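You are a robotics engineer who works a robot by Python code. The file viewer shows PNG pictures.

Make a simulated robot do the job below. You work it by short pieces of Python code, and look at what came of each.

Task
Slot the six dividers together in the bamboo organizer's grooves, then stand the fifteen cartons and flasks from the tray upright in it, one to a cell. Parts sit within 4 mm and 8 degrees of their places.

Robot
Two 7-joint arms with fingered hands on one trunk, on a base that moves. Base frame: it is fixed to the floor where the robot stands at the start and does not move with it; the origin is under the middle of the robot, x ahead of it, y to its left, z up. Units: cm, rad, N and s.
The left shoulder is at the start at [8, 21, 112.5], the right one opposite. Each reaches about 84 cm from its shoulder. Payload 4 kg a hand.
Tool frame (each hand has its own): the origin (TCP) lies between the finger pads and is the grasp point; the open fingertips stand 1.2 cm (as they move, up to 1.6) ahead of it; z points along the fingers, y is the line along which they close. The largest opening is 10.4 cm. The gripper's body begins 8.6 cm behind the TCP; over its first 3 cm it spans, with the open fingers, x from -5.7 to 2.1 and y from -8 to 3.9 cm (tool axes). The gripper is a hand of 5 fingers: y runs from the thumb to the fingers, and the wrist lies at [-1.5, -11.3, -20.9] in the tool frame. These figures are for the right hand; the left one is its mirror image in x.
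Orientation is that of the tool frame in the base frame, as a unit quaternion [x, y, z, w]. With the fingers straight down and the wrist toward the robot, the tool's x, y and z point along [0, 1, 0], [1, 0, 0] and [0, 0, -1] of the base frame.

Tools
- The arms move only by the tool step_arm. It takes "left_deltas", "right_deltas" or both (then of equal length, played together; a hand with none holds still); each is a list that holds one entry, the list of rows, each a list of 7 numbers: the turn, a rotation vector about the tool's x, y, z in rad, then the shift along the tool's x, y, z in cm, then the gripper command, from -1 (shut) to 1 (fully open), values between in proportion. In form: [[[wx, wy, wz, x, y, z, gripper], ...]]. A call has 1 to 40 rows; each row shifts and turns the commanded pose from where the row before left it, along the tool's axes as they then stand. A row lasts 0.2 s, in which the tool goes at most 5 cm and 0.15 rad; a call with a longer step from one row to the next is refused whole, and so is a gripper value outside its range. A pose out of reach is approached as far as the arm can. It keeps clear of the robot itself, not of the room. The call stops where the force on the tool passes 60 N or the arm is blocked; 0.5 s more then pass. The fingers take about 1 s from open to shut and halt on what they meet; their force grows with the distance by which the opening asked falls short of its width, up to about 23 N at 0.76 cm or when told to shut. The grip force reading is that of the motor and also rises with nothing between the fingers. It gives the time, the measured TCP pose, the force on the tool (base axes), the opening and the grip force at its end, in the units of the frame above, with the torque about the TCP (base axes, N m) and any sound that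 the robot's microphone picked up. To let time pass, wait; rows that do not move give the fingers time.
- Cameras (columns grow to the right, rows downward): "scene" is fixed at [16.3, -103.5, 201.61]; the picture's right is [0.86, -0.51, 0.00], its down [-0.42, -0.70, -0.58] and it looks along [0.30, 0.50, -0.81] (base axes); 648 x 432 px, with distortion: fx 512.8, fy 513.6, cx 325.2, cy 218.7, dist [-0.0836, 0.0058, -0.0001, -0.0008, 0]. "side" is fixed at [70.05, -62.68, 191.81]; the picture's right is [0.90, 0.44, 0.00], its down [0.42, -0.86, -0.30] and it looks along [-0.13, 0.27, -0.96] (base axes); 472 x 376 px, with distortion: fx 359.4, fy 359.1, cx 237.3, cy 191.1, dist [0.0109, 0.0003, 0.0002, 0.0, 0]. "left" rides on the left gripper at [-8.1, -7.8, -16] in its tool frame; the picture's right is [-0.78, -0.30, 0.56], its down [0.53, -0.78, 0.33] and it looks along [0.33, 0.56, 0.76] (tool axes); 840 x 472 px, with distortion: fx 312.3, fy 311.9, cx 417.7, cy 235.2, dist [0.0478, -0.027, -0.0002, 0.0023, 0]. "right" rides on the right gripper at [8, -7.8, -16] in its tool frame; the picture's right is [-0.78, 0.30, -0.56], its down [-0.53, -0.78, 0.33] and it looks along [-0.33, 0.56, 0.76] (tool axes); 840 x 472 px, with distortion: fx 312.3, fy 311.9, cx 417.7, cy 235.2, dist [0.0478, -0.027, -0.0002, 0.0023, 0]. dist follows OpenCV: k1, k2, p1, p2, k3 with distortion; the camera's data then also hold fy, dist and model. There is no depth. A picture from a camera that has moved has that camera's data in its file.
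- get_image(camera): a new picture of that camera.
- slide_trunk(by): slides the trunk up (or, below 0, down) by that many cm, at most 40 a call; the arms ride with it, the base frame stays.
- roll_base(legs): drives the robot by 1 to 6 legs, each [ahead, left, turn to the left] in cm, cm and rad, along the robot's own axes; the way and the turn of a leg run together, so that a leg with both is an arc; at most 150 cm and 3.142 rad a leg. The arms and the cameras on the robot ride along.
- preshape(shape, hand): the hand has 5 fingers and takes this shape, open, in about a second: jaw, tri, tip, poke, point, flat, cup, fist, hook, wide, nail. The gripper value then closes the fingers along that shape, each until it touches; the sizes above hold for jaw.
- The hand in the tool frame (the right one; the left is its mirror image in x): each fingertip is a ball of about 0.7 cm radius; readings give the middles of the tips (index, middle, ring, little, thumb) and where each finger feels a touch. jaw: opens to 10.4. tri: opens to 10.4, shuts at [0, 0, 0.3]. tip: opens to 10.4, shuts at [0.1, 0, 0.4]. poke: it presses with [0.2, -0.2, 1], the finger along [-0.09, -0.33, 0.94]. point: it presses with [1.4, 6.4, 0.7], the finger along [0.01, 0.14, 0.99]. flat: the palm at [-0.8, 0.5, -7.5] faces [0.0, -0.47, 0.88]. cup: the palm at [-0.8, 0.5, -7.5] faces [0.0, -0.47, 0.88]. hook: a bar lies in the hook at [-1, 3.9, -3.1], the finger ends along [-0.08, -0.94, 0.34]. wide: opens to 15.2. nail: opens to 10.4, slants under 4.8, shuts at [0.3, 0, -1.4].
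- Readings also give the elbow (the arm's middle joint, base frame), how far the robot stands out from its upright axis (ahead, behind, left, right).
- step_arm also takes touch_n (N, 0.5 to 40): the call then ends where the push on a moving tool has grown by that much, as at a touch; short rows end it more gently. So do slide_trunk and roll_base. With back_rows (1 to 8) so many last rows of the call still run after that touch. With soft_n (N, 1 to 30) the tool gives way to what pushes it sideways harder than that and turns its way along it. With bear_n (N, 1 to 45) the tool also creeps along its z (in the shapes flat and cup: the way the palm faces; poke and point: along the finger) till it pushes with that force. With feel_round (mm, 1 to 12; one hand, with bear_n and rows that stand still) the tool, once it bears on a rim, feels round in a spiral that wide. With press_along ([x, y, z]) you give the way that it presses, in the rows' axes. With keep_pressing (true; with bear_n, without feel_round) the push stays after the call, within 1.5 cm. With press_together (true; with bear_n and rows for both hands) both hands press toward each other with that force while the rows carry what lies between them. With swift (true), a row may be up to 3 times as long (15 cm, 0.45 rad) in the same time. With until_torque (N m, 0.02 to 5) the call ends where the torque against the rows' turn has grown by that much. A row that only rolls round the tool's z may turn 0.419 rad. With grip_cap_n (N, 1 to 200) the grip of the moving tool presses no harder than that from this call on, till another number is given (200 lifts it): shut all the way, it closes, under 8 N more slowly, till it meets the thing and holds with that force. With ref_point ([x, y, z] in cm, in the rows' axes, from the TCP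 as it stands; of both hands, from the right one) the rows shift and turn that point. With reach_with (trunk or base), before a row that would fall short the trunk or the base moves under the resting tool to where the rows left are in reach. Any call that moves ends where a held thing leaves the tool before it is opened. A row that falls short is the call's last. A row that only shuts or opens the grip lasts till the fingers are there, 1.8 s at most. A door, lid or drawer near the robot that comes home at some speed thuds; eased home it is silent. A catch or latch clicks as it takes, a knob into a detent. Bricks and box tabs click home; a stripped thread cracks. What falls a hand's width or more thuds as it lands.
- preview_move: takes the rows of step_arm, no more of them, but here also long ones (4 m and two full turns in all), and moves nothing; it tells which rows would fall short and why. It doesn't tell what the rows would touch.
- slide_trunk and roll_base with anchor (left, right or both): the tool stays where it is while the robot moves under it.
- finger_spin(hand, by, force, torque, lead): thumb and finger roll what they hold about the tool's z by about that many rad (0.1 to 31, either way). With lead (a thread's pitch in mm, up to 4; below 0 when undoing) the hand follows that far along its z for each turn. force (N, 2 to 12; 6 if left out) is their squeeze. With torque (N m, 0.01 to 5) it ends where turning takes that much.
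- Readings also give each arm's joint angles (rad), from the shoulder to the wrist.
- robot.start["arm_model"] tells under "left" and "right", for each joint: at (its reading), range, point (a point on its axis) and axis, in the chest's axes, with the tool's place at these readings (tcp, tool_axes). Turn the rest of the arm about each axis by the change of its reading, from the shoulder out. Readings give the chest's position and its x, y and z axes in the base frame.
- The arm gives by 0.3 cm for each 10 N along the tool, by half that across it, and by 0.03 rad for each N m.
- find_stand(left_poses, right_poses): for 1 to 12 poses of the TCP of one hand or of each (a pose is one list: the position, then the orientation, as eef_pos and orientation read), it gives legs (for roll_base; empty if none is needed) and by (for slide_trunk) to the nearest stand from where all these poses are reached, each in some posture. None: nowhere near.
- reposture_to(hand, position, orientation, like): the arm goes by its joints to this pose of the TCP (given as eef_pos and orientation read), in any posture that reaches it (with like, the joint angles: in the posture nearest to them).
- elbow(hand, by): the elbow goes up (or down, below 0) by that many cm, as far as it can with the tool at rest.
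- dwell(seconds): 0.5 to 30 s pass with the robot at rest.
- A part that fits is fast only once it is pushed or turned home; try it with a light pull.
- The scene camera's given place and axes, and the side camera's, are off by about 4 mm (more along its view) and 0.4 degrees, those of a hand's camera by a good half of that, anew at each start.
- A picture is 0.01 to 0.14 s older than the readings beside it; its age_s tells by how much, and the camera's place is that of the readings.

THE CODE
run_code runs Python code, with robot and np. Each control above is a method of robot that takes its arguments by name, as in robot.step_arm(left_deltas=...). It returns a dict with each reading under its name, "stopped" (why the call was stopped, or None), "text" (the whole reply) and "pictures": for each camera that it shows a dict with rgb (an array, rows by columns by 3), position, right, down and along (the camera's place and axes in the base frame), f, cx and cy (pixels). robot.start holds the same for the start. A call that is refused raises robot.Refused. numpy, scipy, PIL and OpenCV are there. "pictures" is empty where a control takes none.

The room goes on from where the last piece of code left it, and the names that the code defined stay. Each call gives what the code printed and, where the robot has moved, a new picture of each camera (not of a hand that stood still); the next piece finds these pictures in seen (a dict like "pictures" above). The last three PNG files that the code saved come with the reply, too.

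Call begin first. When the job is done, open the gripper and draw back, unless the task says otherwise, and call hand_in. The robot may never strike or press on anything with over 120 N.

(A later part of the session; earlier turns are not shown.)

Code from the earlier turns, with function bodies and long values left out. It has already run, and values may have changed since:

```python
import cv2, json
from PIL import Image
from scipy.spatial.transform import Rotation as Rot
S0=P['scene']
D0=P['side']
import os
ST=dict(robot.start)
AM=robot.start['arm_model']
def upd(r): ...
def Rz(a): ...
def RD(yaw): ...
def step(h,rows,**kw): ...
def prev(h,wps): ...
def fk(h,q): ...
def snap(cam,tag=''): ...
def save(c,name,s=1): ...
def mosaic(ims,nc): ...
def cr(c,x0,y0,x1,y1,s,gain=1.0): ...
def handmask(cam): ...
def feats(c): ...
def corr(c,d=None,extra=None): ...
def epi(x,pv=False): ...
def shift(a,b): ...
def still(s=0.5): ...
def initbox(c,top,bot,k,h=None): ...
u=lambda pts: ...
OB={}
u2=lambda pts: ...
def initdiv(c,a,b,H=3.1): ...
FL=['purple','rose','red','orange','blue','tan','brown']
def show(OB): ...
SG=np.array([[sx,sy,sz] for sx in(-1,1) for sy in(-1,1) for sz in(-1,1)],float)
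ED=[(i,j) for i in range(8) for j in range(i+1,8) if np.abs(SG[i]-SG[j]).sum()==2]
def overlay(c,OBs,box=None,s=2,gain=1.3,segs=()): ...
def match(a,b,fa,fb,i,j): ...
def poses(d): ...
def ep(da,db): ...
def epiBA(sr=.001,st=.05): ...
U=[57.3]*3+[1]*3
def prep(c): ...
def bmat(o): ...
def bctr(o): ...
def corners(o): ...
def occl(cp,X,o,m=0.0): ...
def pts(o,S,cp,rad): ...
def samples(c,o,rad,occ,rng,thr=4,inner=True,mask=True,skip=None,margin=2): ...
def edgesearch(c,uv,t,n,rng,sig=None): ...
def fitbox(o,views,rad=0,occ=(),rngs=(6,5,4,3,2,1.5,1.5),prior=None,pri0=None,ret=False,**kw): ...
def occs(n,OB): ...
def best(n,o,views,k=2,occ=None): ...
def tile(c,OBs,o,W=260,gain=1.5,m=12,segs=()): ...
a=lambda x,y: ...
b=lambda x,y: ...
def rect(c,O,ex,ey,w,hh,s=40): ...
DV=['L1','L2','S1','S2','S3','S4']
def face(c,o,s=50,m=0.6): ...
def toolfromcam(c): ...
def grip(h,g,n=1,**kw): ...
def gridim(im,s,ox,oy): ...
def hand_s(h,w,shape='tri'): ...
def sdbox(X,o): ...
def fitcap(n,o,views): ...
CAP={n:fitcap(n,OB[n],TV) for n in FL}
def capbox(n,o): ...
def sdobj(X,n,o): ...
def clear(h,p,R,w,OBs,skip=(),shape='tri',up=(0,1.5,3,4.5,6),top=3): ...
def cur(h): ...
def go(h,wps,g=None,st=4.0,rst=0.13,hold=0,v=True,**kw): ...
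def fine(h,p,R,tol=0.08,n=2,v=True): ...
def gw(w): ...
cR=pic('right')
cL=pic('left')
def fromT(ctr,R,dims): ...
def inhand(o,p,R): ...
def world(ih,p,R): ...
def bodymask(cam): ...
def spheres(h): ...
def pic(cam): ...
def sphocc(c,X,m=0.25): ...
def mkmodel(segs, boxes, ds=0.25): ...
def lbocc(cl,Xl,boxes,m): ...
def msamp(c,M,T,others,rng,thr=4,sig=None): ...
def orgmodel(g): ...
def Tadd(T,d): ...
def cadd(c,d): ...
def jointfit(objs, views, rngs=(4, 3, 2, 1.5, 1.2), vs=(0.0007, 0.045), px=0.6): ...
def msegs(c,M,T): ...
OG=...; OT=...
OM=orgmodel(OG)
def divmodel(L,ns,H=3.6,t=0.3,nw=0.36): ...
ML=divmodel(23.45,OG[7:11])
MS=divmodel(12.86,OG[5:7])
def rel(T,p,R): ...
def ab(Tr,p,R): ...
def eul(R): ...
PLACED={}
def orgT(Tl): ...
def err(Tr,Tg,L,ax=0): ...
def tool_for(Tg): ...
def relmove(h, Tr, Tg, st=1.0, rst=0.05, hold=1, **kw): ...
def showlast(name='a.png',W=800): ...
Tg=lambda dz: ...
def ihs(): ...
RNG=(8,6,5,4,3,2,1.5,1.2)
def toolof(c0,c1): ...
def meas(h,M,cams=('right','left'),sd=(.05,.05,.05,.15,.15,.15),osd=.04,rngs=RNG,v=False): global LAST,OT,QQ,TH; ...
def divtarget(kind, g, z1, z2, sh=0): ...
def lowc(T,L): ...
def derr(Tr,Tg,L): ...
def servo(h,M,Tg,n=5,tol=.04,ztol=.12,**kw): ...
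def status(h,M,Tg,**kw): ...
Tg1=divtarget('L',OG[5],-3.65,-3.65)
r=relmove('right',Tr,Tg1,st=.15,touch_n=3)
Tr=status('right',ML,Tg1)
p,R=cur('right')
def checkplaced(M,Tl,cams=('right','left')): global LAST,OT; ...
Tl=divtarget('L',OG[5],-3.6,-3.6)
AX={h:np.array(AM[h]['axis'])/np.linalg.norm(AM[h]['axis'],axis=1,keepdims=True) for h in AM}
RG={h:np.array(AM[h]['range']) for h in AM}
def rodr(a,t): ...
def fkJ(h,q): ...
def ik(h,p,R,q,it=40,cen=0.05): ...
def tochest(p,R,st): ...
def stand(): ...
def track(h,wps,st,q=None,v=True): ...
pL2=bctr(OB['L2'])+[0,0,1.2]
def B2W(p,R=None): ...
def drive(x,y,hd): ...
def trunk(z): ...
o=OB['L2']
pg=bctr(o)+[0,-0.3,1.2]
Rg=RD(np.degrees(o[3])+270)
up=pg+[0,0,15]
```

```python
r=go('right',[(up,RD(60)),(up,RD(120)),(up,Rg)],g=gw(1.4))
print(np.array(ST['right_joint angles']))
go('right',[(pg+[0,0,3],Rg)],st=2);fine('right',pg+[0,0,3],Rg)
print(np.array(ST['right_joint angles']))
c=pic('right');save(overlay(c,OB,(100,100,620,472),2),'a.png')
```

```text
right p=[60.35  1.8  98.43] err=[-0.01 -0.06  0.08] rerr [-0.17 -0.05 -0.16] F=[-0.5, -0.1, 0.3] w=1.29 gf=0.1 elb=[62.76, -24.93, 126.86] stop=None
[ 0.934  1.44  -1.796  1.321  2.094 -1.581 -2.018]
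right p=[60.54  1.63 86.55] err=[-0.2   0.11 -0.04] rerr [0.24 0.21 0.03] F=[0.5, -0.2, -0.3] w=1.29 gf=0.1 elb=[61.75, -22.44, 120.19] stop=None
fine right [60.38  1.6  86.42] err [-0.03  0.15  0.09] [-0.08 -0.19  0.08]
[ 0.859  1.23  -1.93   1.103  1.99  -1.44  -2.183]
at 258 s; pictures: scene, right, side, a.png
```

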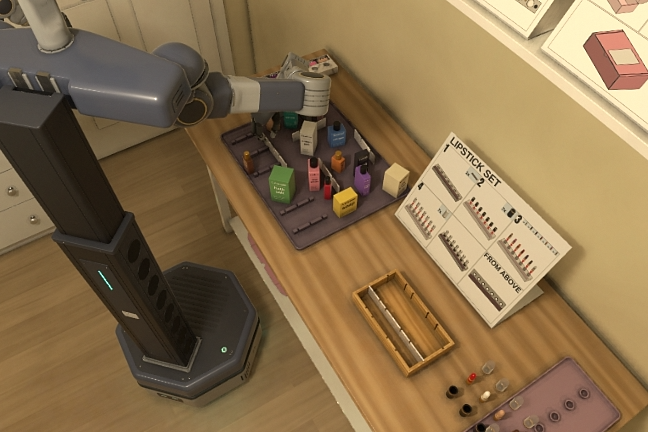

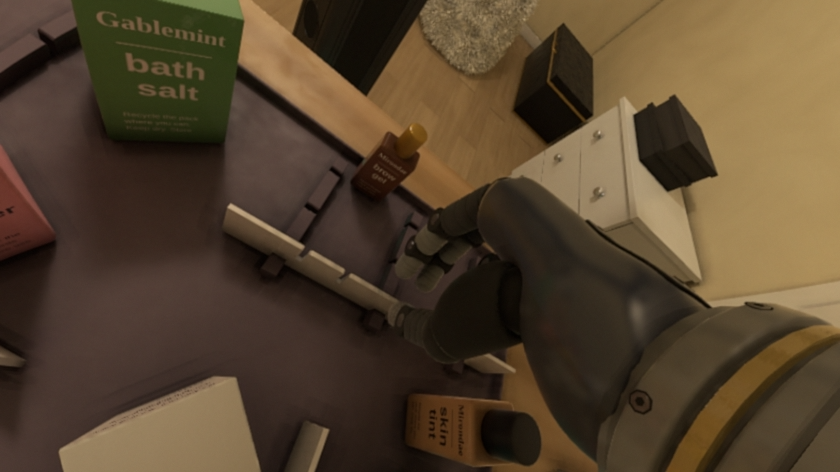

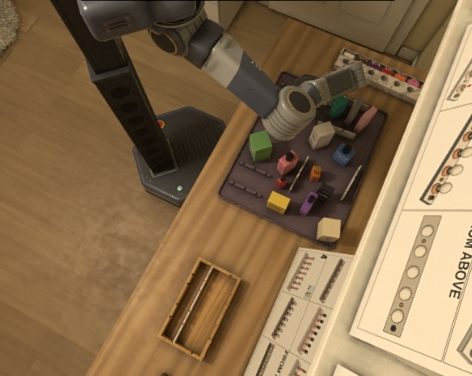

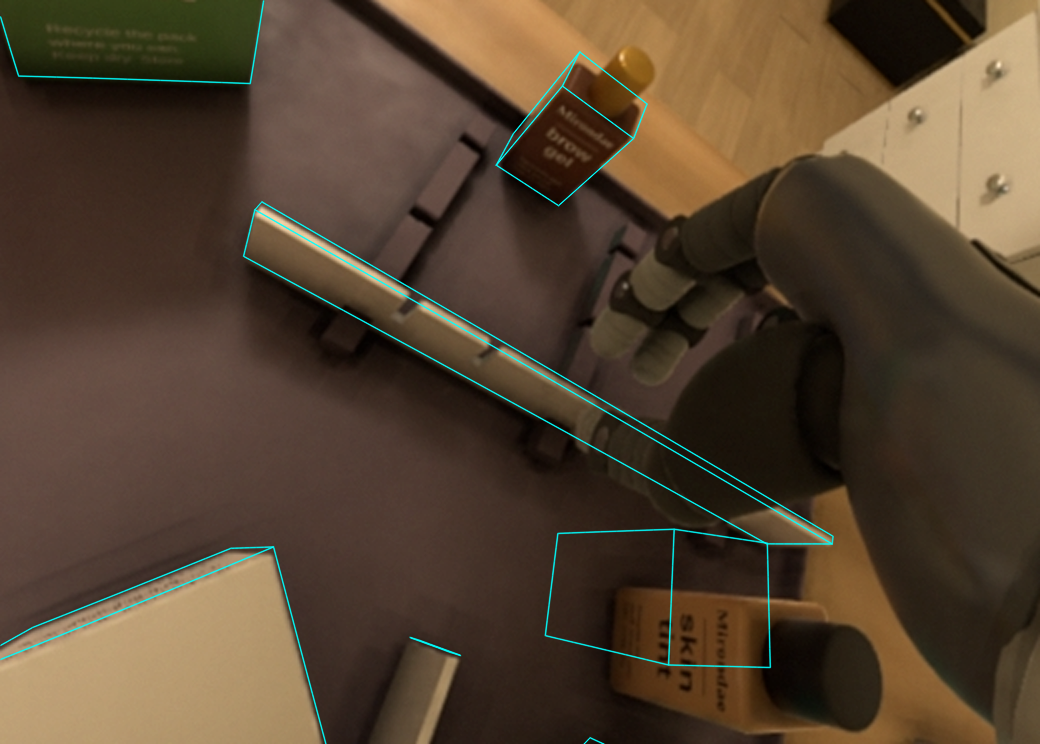

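```python
fs=sorted(os.listdir('pics'),key=lambda f:os.path.getmtime('pics/'+f));print(len(fs),fs[-16:])
sc=pic('scene');sd_=pic('side')
save(mosaic([overlay(cR,{'t':OB['tan'],'e':OB['teal']},(130,30,330,230),3),overlay(cL,{'t':OB['tan'],'e':OB['teal']},(370,120,570,320),3),cr(sc,225,60,345,180,5,1.3),cr(sd_,270,50,390,170,5,1.3),cr(S0,225,60,345,180,5,1.3),cr(D0,270,50,390,170,5,1.3)],2),'a.png')
```

```text
602 ['395_side.json', '001_scene.json', '291_right.json', '046_right.json', '305_right.png', '363_right.json', '000_right.json', '000_side.png', '398_right.json', '045_side.json', '225_left.json', '313_right.png', '008_right.png', '267_left.json', '045_right.png', '241_side.png']
at 258 s; pictures: a.png
```

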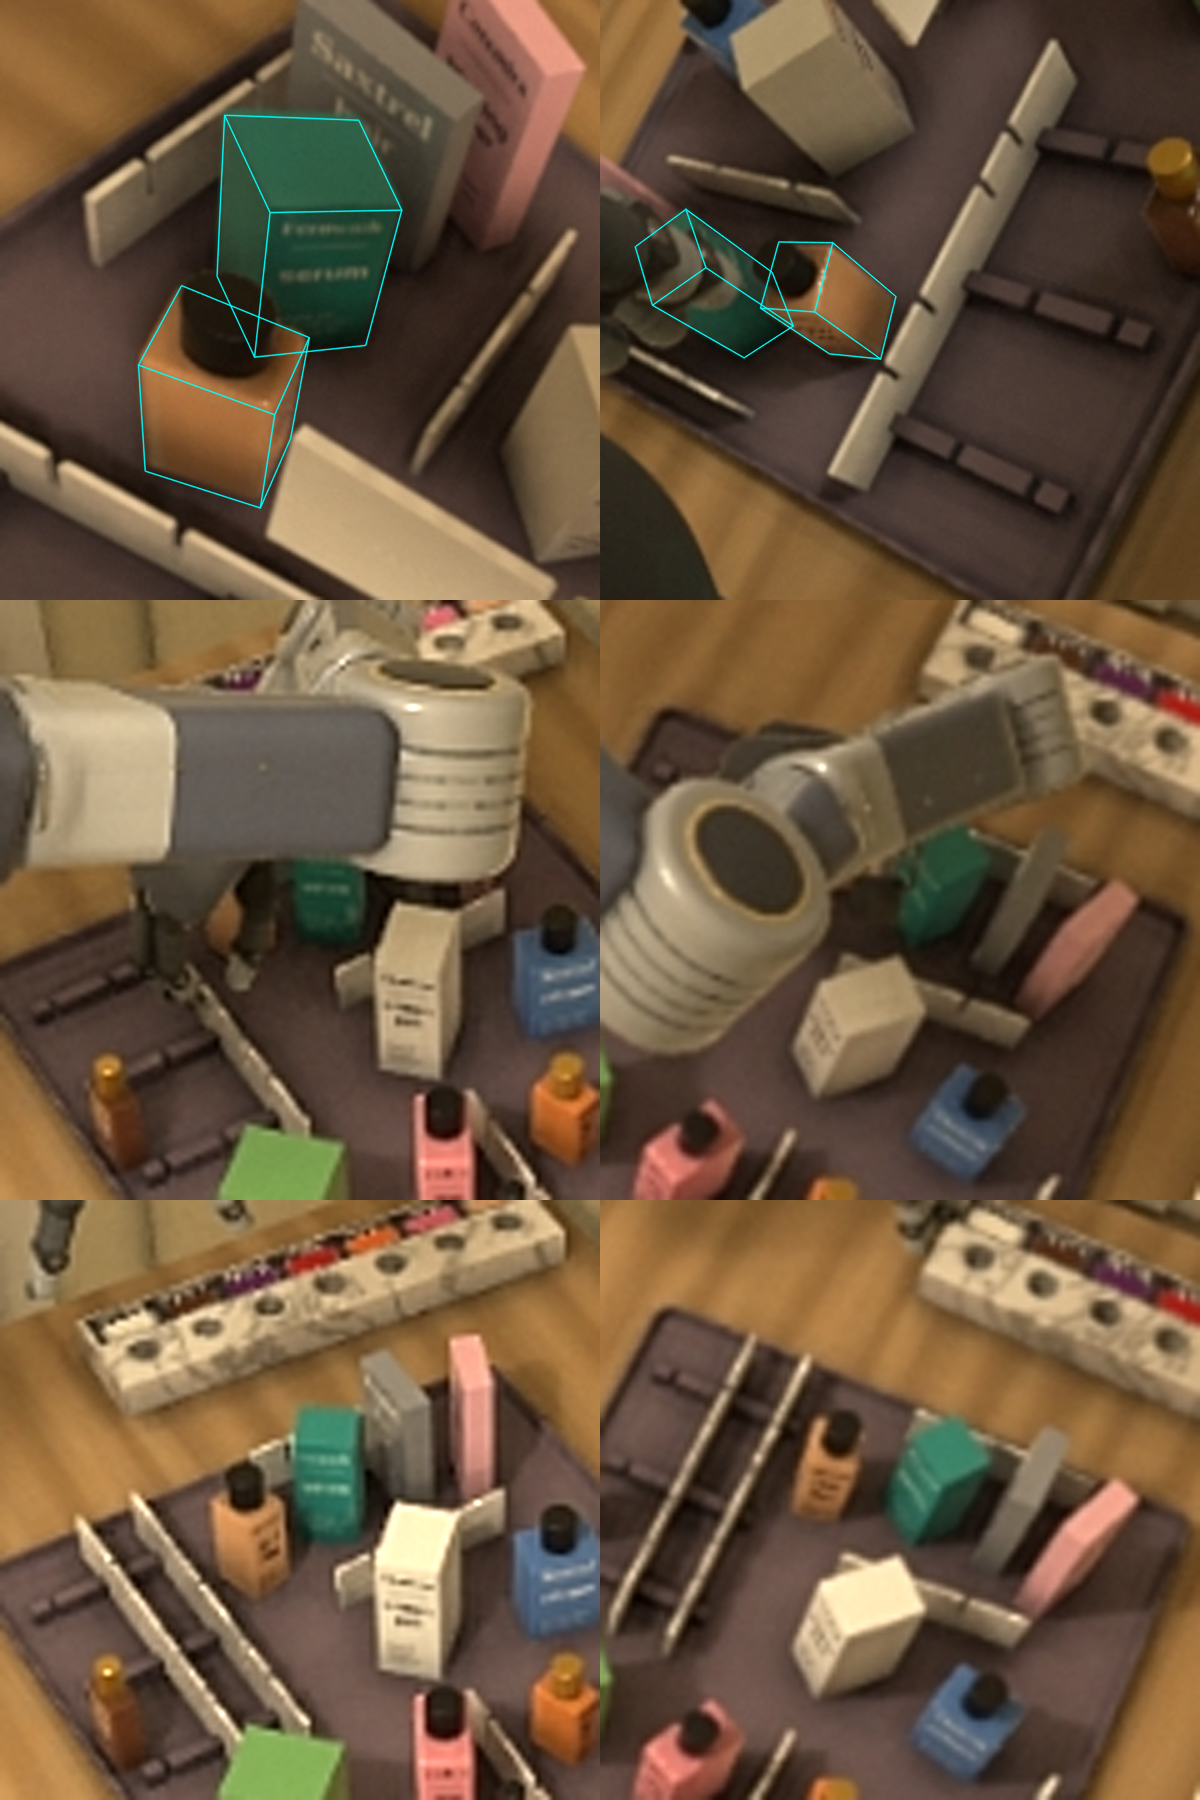

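```python
fs=sorted(f for f in os.listdir('pics') if f.endswith('.json'));print(fs[-32:])
print(open('pics/'+[f for f in fs if 'right' in f][-1]).read()[:600])
def loadpic(f):
    j=json.load(open('pics/'+f));c={k:(np.array(v) if isinstance(v,list) else v) for k,v in j.items()};c['rgb']=np.array(Image.open('pics/'+f[:-4]+'png').convert('RGB'));c['cam']=f.split('_')[1][:-5];return c
rs=[f for f in fs if 'right' in f][-12:]
ims=[]
for f in rs:
    c=loadpic(f);print(f,c['position']);ims.append(tile(corr(c),{'t':OB['tan']},OB['tan'],W=300,m=50))
save(mosaic(ims,6),'a.png')
```

```text
['379_right.json', '381_right.json', '383_right.json', '384_left.json', '385_left.json', '385_right.json', '385_scene.json', '385_side.json', '386_left.json', '388_left.json', '389_right.json', '391_right.json', '395_left.json', '395_right.json', '395_scene.json', '395_side.json', '396_right.json', '398_right.json', '399_right.json', '401_right.json', '403_right.json', '404_right.json', '407_right.json', '408_right.json', '411_right.json', '412_right.json', '413_left.json', '413_right.json', '413_scene.json', '413_side.json', '414_scene.json', '415_side.json']
{"position": [68.24, -6.45, 102.26], "right": [-0.2948, 0.7751, 0.5589], "down": [0.7753, 0.536, -0.3342], "along": [-0.5585, 0.3348, -0.7589], "f": 312.3, "cx": 417.7, "cy": 235.2, "fy": 311.9, "dist": [0.0478, -0.027, -0.0002, 0.0023, 0], "model": "radial", "age_s": 0.029}
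395_right.json [ 45.36   9.4  123.45]
396_right.json [ 45.36   9.4  123.45]
398_right.json [ 68.18  -6.23 114.28]
399_right.json [ 68.18  -6.23 114.28]
401_right.json [ 68.3   -6.31 102.48]
403_right.json [ 68.3   -6.31 102.51]
404_right.json [ 68.3   -6.31 102.51]
407_right.json [ 68.1   -6.1  102.32]
408_right.json [ 68.1   -6.1  102.32]
411_right.json [ 68.24  -6.45 102.26]
412_right.json [ 68.24  -6.45 102.26]
413_right.json [ 68.24  -6.45 102.26]
at 258 s; pictures: a.png
```

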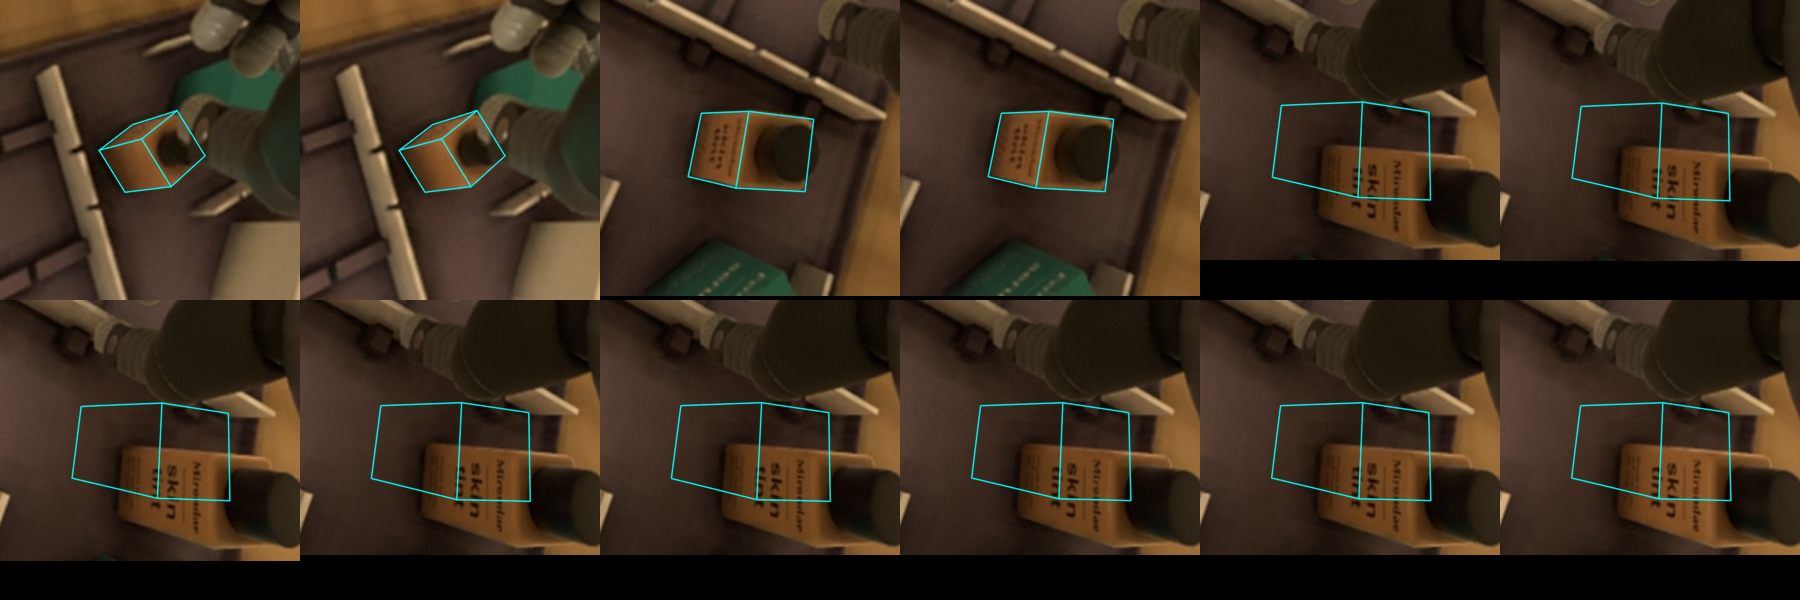

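```python
prev('left',[((30,32,112),RD(0)),((42,26,106),RD(-30))])
go('left',[((30,32,112),RD(0)),((42,26,106),RD(-30))]);still()
cL=pic('left');cR=pic('right')
save(tile(cL,{'t':OB['tan'],'s':OB['S4']},OB['tan'],W=900,m=70),'a.png')
```

```text
every row is in reach
left fingertips at the last pose, as now bent (base frame): [[42.7, 24.8, 105.6], [43.6, 26.2, 105.6], [42.5, 28.7, 111.5], [43.1, 29.8, 112.2], [40.7, 26.9, 105.7]]
left p=[ 42.21  26.06 106.02] err=[-0.21 -0.06 -0.02] rerr [ 0.1   0.14 -0.13] F=[0.2, 1.2, 0.8] w=1.5 gf=0.0 elb=[5.34, 36.78, 114.81] stop=None
at 262 s; pictures: scene, left, side, a.png
```

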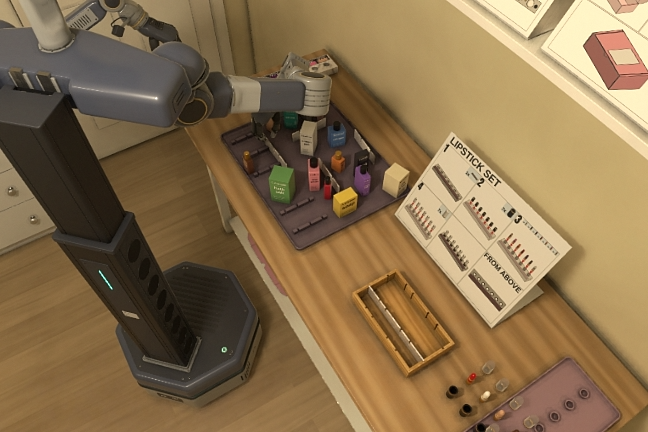

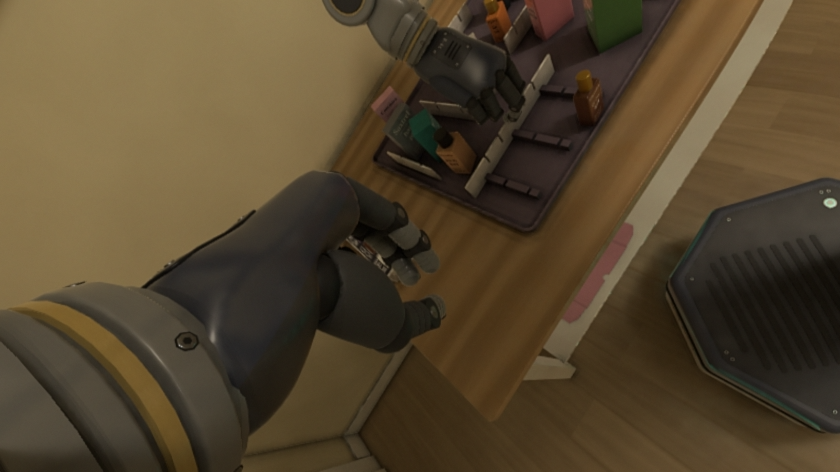

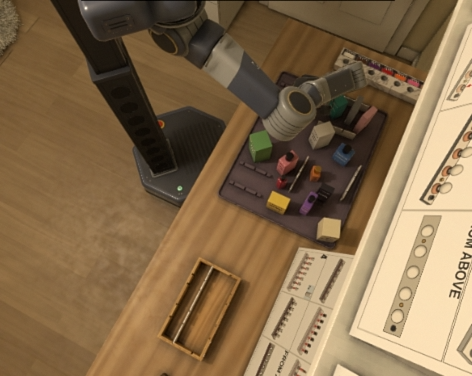

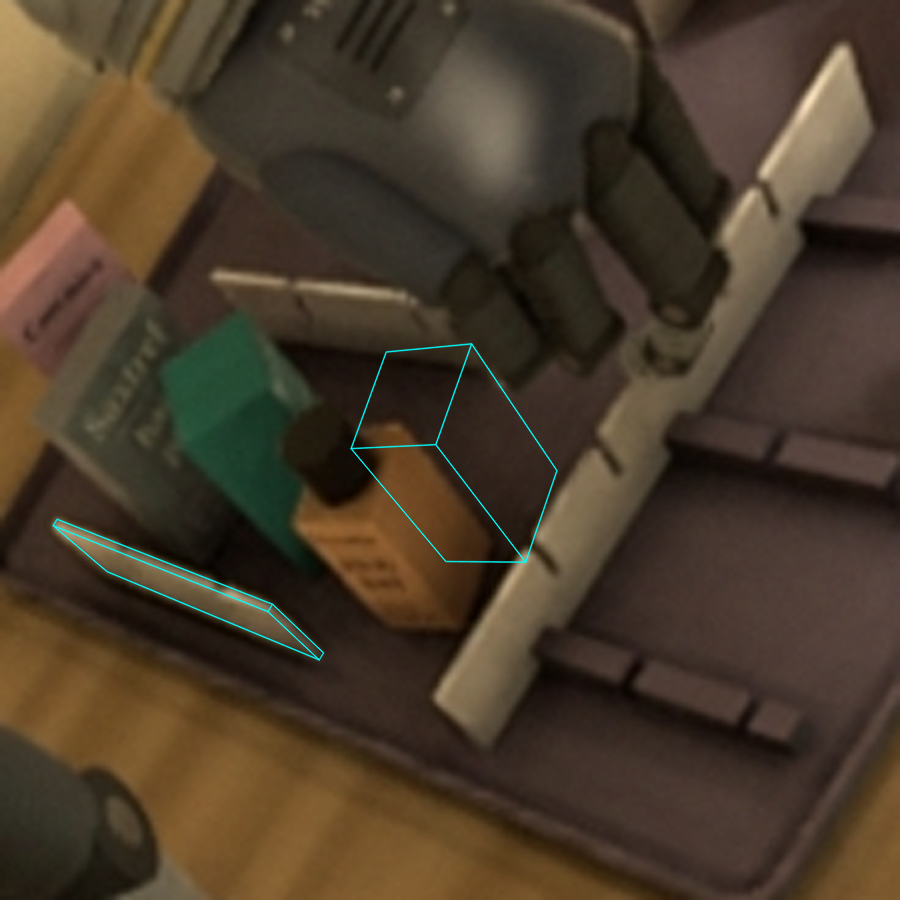

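```python
def boxmodel(o,rad=0,cap=None):
    hs=o[4:7]/2;segs=[]
    for i,j in ED:
        m=(SG[i]+SG[j])/2;ks=[k for k in range(3) if m[k]!=0];sh=m*rad*0.27
        e=(SG[j]-SG[i])/2*rad
        segs.append((SG[i]*hs-sh+e,SG[j]*hs-sh-e,np.eye(3)[ks[0]]*m[ks[0]],np.eye(3)[ks[1]]*m[ks[1]],0 if rad>0 else 1))
    boxes=[(-hs+rad*.3,hs-rad*.3)]
    if cap: boxes.append(((-cap[0]-.1,-cap[0]-.1,hs[2]),(cap[0]+.1,cap[0]+.1,hs[2]+cap[1]+.1)))
    return mkmodel(segs,boxes,0.25)
OB['red'][6]=6.35;CAP['red']=(0.76,2.2)
IM={n:boxmodel(o,0.2 if n in FL else 0,CAP.get(n)) for n,o in OB.items() if n not in DV}
for n in DV: IM[n]=ML if n[0]=='L' else MS
# local frames: L2 local x points to -y, S1 narrow end +y, S2 narrow end -y, S3/S4 narrow end -x
OB['S1'][3]+=np.pi
def Tof(o): return bctr(o),bmat(o)
def locate(n,views,sd=(1e-4,1e-4,.05,.3,.3,.005),rngs=(6,4,3,2,1.5,1.2),upd_=True,v=True,vs=(.0004,.025)):
    o=OB[n];objs=[dict(M=IM[n],T=Tof(o),sd=sd)]+[dict(M=IM[k],T=Tof(q),sd=[1e-4]*6,occ=True) for k,q in OB.items() if k!=n and np.hypot(*(q[:2]-o[:2]))<20]
    try: Ts,cs,inf=jointfit(objs,views,rngs,vs=vs)
    except ValueError: 
        print(n,'not seen');return None
    o2=fromT(Ts[0][0],Ts[0][1],o[4:7])[:7];d=o2-o;d[3]=(np.degrees(d[3])+180)%360-180
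    q=max(a[1] for a in inf['q'].values());N=sum(a[0] for a in inf['q'].values())
    if v: print(f"  {n}: moved {d[:4].round(2)} n={N} q={q}")
    if upd_ and q<.4: OB[n]=o2
    return d[:4],N,q
OB['tan'][:2]=[65.75,9.7]
locate('tan',[cL,cR],rngs=(10,8,6,4,3,2,1.5));print(OB['tan'])
for n in ['L2','teal','grey','pinkbox','S4','S3','white','brown','green']: locate(n,[cL,cR],upd_=False)
r=go('right',[(pg,Rg)],st=0.6,touch_n=4);still();locate('L2',[pic('right'),pic('left')],upd_=False)
```

```text
tan: moved [-0.18 -0.62 -0.    2.86] n=153 q=0.13
[65.569  9.083 80.5   -1.249  3.52   3.153  6.957]
  L2: moved [ 0.02  0.04 -0.    0.08] n=345 q=0.22
  teal: moved [ 0.11  0.01  0.   -0.64] n=115 q=0.17
  grey: moved [ 0.08  0.07  0.   -1.22] n=149 q=0.21
  pinkbox: moved [ 0.07 -0.01  0.    0.24] n=94 q=0.12
  S4: moved [-0.08  0.05  0.    0.41] n=133 q=0.31
  S3: moved [ 0.02  0.04 -0.    0.05] n=105 q=0.19
  white: moved [ 0.02  0.08 -0.    0.32] n=115 q=0.27
  brown: moved [ 0.03 -0.04  0.   -0.99] n=116 q=0.63
  green: moved [0.04 0.01 0.   0.11] n=206 q=0.24
right p=[60.26  1.87 83.66] err=[ 0.08 -0.13 -0.16] rerr [0.29 0.09 0.03] F=[-1.1, 0.8, -0.1] w=1.29 gf=0.1 elb=[61.46, -21.2, 118.52] stop=None
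  L2: moved [-0.02  0.08  0.   -0.05] n=302 q=0.22
at 264 s; pictures: scene, right, side
```

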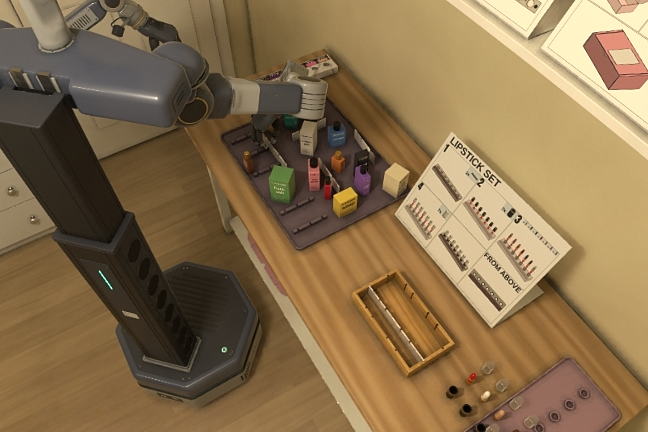

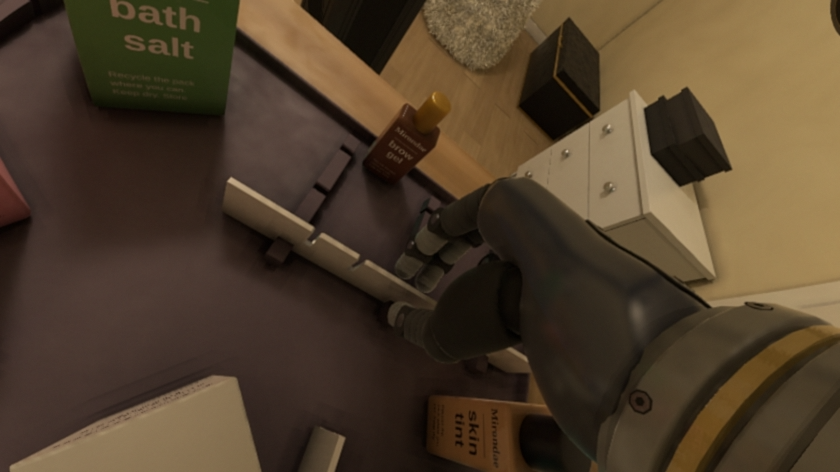

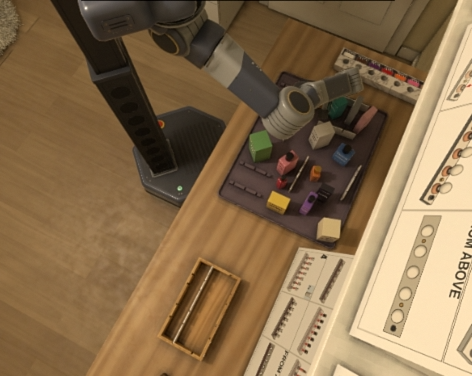

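```python
grip('right',-1,4,grip_cap_n=12);print(ST['right_fingertips'],ST['right_grip_force'],ST.get('right_touch'))
p,R=cur('right');TH=rel(Tof(OB['L2']),p,R);TH0=(TH[0],np.diag([1,-1,-1.]))
r=go('right',[(p+[0,0,2],R)],st=0.5,touch_n=6)
r=go('right',[(p+[0,0,16],R)],st=2);del OB['L2']
def measH(h,M,cams,sd=(.1,.1,.1,.3,.3,.3),rngs=RNG):
    global TH,LAST
    vs=[pic(k) for k in cams];i=cams.index(h);ch=vs[i];T0=ab(TH,ch['tp'],ch['tR'])
    Ts,cs,inf=jointfit([dict(M=M,T=T0,sd=sd)],vs,rngs)
    TH=rel(Ts[0],*toolof(ch,cs[i]));LAST=(cs,[None,Ts[0]],inf,M)
    print('in hand',TH[0].round(2),eul(TH[1]@TH0[1].T).round(1),inf['q'],(inf['sd'][0]*U).round(2))
still();measH('right',ML,('right','left'))
go('left',[((28,34,112),RD(10))])
up=p+[0,0,17];r=go('right',[(up,RD(120)),(up,RD(45))],rst=.1)
still();measH('right',ML,('right',))
```

```text
[[0.74, 0.57, 0.4], [-0.77, 0.59, 0.43], [-2.51, -0.73, -6.17], [-3.55, -0.75, -6.75], [-0.02, -0.64, 0.32]] 12.2 [[0.77, 0.12, 0.38], [-0.76, 0.09, 0.45], None, None, [-0.02, -0.26, 0.35]]
right p=[60.2   1.86 85.61] err=[0.04 0.02 0.04] rerr [-0.01  0.13 -0.02] F=[-0.5, 0.7, -0.2] w=0.0 gf=11.7 elb=[62.07, -22.01, 120.45] stop=None
right p=[60.16  1.86 99.7 ] err=[ 0.08  0.02 -0.05] rerr [-0.02  0.04  0.09] F=[-0.2, 0.7, -0.6] w=0.0 gf=12.2 elb=[63.12, -24.93, 127.34] stop=None
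in hand [-0.28 -0.14  1.31] [ 4.9 -1.3  6.5] {0: (146, 0.11), 1: (130, 0.18)} [0.08 0.17 0.05 0.04 0.04 0.04]
left p=[ 27.97  33.98 111.99] err=[0.03 0.02 0.01] rerr [-0.21  0.09  0.09] F=[-0.4, -0.7, 0.5] w=1.5 gf=0.1 elb=[-7.39, 33.87, 114.65] stop=None
right p=[ 60.17   1.89 100.64] err=[ 0.07 -0.01  0.01] rerr [-0.14  0.22 -0.  ] F=[-0.5, -0.3, -0.1] w=0.0 gf=12.2 elb=[57.83, -36.44, 127.99] stop=None
in hand [-0.32 -0.2   1.34] [6.7 0.3 2.7] {0: (141, 0.1)} [0.17 0.15 0.07 0.05 0.05 0.05]
at 279 s; pictures: scene, right, left, side
```

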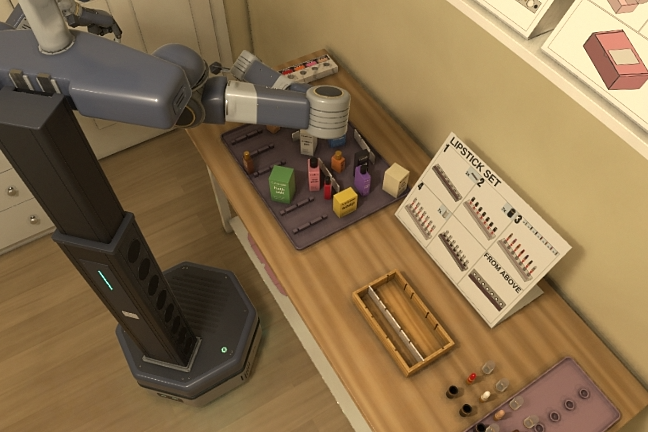

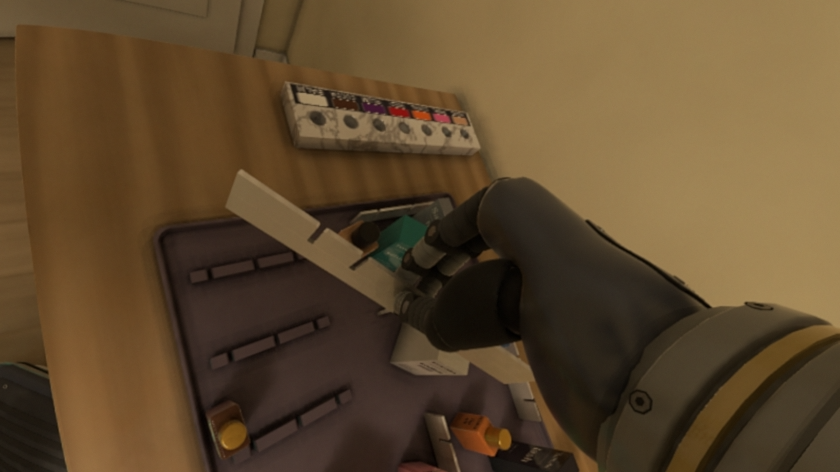

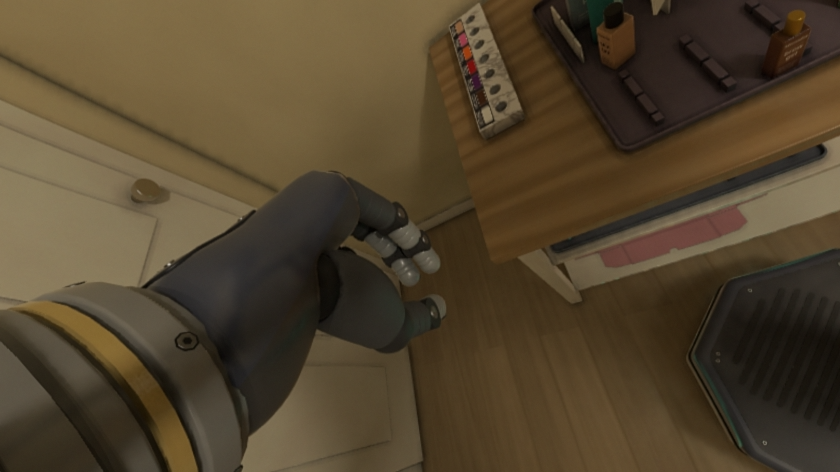

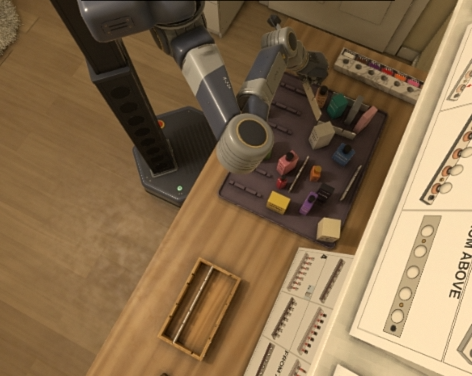

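```python
def drive(x,y,hd,turnfirst=None):
    st=stand();legs=[]
    if turnfirst is None: turnfirst=abs(hd)<abs(st[2])
    turn=[[0,0,float(np.radians(hd-st[2]))]] if abs(hd-st[2])>1 else []
    d=Rz(-(hd if (turnfirst and turn) else st[2]))[:2,:2]@np.array([x-st[0],y-st[1]])
    mv=[[float(d[0]),float(d[1]),0]] if np.linalg.norm(d)>.8 else []
    legs=turn+mv if turnfirst else mv+turn
    if legs:
        r=upd(robot.roll_base(legs=legs));print('drive',r['stopped'],np.array(stand()))
        return r
drive(13.5,-50,0);trunk(125)
r=go('right',[((64.4,-68.5,94),RD(0))],st=3)
r=go('left',[((58,-32,106),RD(-50)),((71,-48,98),RD(-80))],st=3)
still();Tr=meas('right',ML,sd=(.1,.1,.1,.3,.3,.3),osd=.2,v=True)
go('right',[tool_for(divtarget('L',OG[6],1.5,1.9))],st=1.5)
Tr=servo('right',ML,divtarget('L',OG[6],0.3,0.85),n=6);showlast(W=600)
```

```text
drive None [ 13.68  -50.65    0.115 129.63 ]
trunk None 124.96
right p=[ 64.44 -68.59  93.92] err=[-0.04  0.09  0.08] rerr [-0.04 -0.04  0.04] F=[-0.6, -0.5, 0.0] w=0.04 gf=11.7 elb=[38.21, -95.87, 119.94] stop=None
left p=[ 70.99 -47.89  98.03] err=[ 0.01 -0.11 -0.03] rerr [-0.2   0.17 -0.16] F=[0.6, -0.7, -0.7] w=1.5 gf=0.0 elb=[46.66, -18.77, 112.96] stop=None
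  rel [ 3.74  -0.358  8.366] org [ 60.6  -68.49  84.25] -0.37 {0: (421, 0.16), 1: (408, 0.2), 100: (145, 0.11), 101: (151, 0.12)}
right p=[ 64.22 -68.17  89.06] err=[0.16 0.02 0.01] rerr [0.13 0.15 0.16] F=[0.2, -0.7, -1.2] w=0.03 gf=12.1 elb=[37.18, -95.3, 115.6] stop=None
 e+ [-0.06 -0.02  1.24] e- [-0.23 -0.02  1.08] z [1.54 1.93] lean 0.1 F [0.13, 0.55, -0.45] q 0.09
 e+ [-0.05  0.07  0.04] e- [-0.03  0.07 -0.02] z [0.34 0.83] lean 0.5 F [-0.05, 0.24, -0.15] q 0.1
 e+ [ 0.04  0.05 -0.05] e- [0.07 0.05 0.04] z [0.25 0.89] lean -0.2 F [0.08, 0.14, -0.42] q 0.13
 e+ [ 0.02 -0.02 -0.04] e- [ 0.03 -0.02 -0.12] z [0.26 0.73] lean -0.3 F [-0.22, -0.1, 0.03] q 0.11
 e+ [ 0.01 -0.05  0.  ] e- [ 0.03 -0.05  0.09] z [0.3  0.94] lean -0.1 F [-0.28, 0.35, -0.33] q 0.09
 e+ [-0.   -0.01  0.1 ] e- [-0.   -0.01  0.06] z [0.4  0.91] lean 0.4 F [0.12, 0.27, -0.26] q 0.13
at 299 s; pictures: scene, right, left, side, a.png
```

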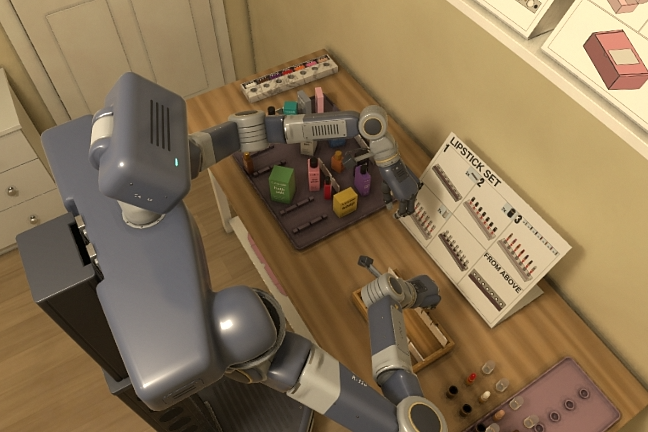

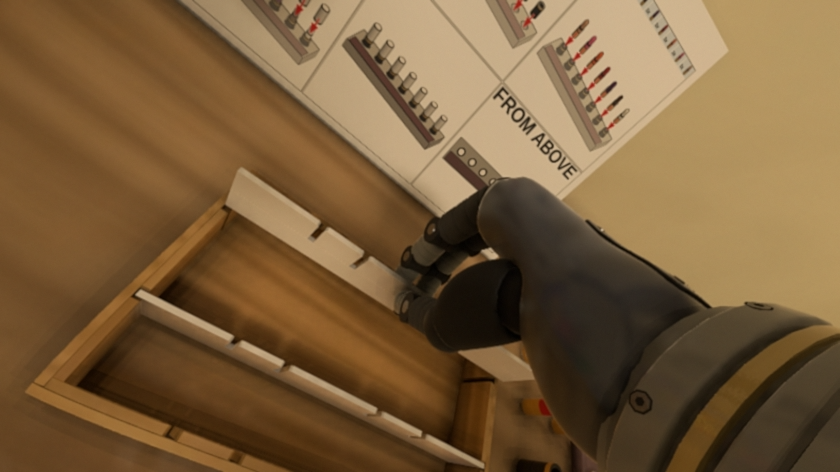

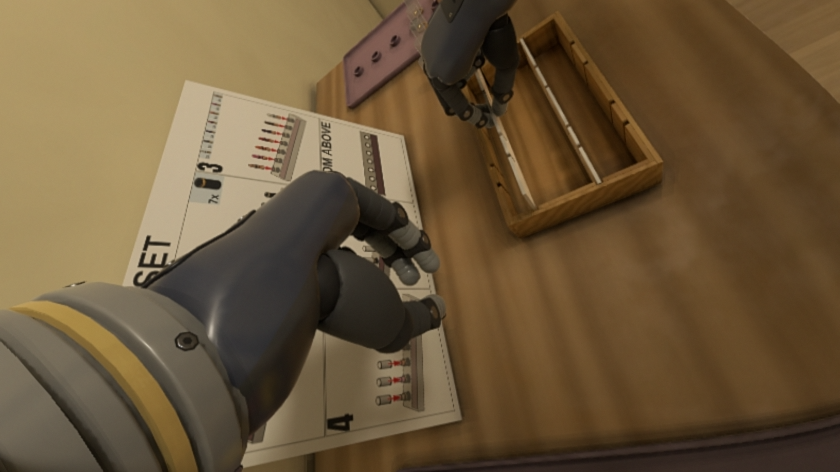

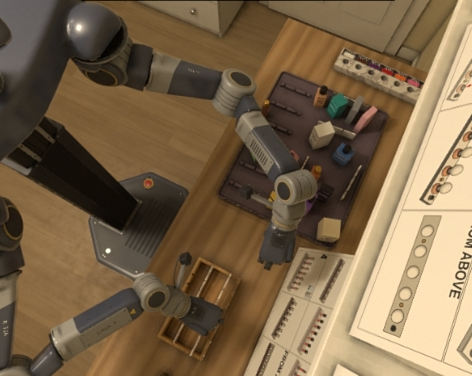

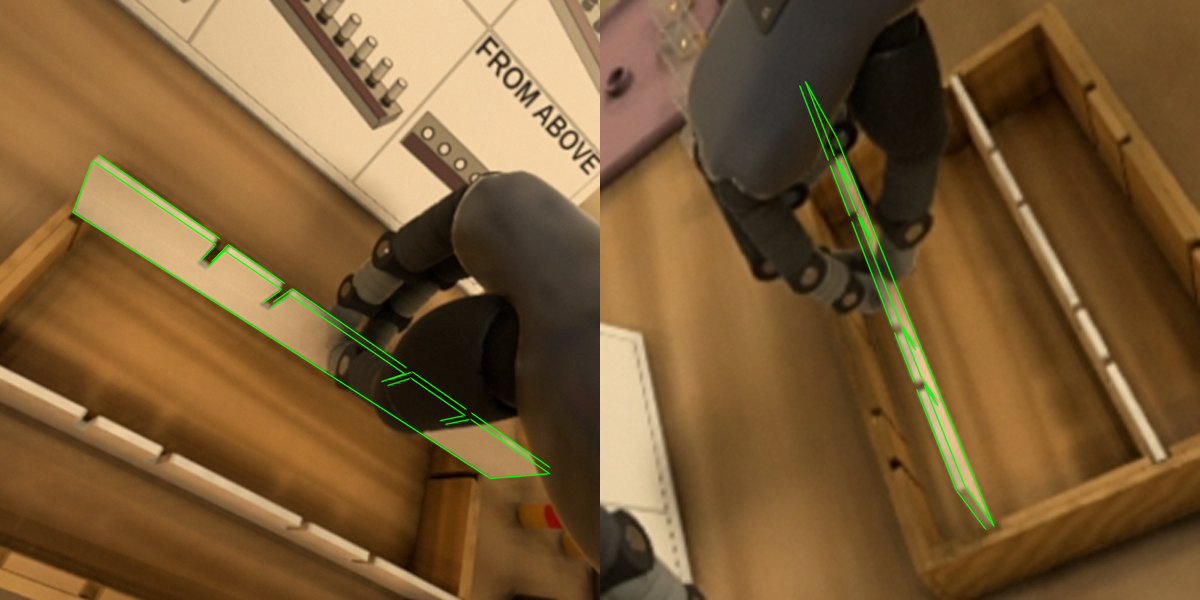

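```python
def insert(h,M,kind,g,seq,Tr,**kw):
    for z1,z2 in seq:
        Tg1=divtarget(kind,g,z1,z2)
        r=relmove(h,Tr,Tg1,st=.3,touch_n=4)
        if r['stopped']: print(r['stopped'])
        Tr=status(h,M,Tg1,**kw);e,lean,z=derr(Tr,Tg1,M['L'])
        if r['stopped'] or np.abs(e[:,2]).max()>.25 or QQ>.3: return Tr,False
    return Tr,True
Tr,ok=insert('right',ML,'L',OG[6],[(-.35,.22),(-0.5,-0.35),(-1.3,-1.3),(-2.3,-2.3),(-3.0,-3.0)],Tr);print(ok)
if ok:
    grip('right',gw(0.9),3);print(ST['right_gripper_width'],ST['right_mean force'])
    p,R=cur('right');go('right',[(p+[0,0,4],R)],st=1,touch_n=4);go('right',[(p+[0,0,12],RD(0))])
    still();Tl=divtarget('L',OG[6],-3.6,-3.6);checkplaced(ML,Tl);PLACED['L2']=(ML,Tl)
showlast(W=600)
```

```text
e+ [-0.06 -0.05 -0.08] e- [-0.04 -0.05 -0.09] z [-0.43  0.13] lean 0.1 F [-0.14, 0.2, -0.51] T [-0.04, 0.03, -0.01] q 0.09
 e+ [0.04 0.05 0.02] e- [ 0.02  0.05 -0.06] z [-0.48 -0.41] lean -0.3 F [0.13, -0.5, -0.26] T [0.05, 0.02, -0.02] q 0.11
 e+ [0.04 0.05 0.1 ] e- [-0.03  0.05 -0.13] z [-1.2  -1.43] lean 0.7 F [-0.39, -0.04, -0.42] T [0.0, 0.04, 0.05] q 0.1
 e+ [0.04 0.01 0.1 ] e- [ 0.02  0.01 -0.06] z [-2.2  -2.36] lean 0.2 F [0.19, -0.23, -0.29] T [0.0, -0.01, 0.02] q 0.07
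 e+ [-0.03  0.06 -0.02] e- [-0.02  0.06 -0.01] z [-3.02 -3.01] lean -0.0 F [1.43, -1.17, 0.26] T [0.01, -0.03, 0.0] q 0.1
True
1.13 [0.49, -0.63, 0.34]
right p=[ 64.42 -68.06  88.21] err=[-0.07 -0.14  0.1 ] rerr [-0.06 -0.03 -0.02] F=[-0.4, -0.1, 0.5] w=1.05 gf=0.0 elb=[36.94, -95.2, 115.23] stop=None
right p=[ 64.33 -68.24  96.56] err=[ 0.02  0.04 -0.26] rerr [ 0.11 -0.11  0.19] F=[-0.2, 0.6, 0.6] w=1.05 gf=0.0 elb=[38.66, -95.9, 121.52] stop=None
placed: d [-0.01  0.06  0.06] rot [0.6 0.6 0.1] org [ 60.65 -68.52  84.25] -0.4 {0: (487, 0.14), 1: (546, 0.17), 100: (190, 0.09), 101: (187, 0.07)}
at 311 s; pictures: scene, right, side, a.png
```

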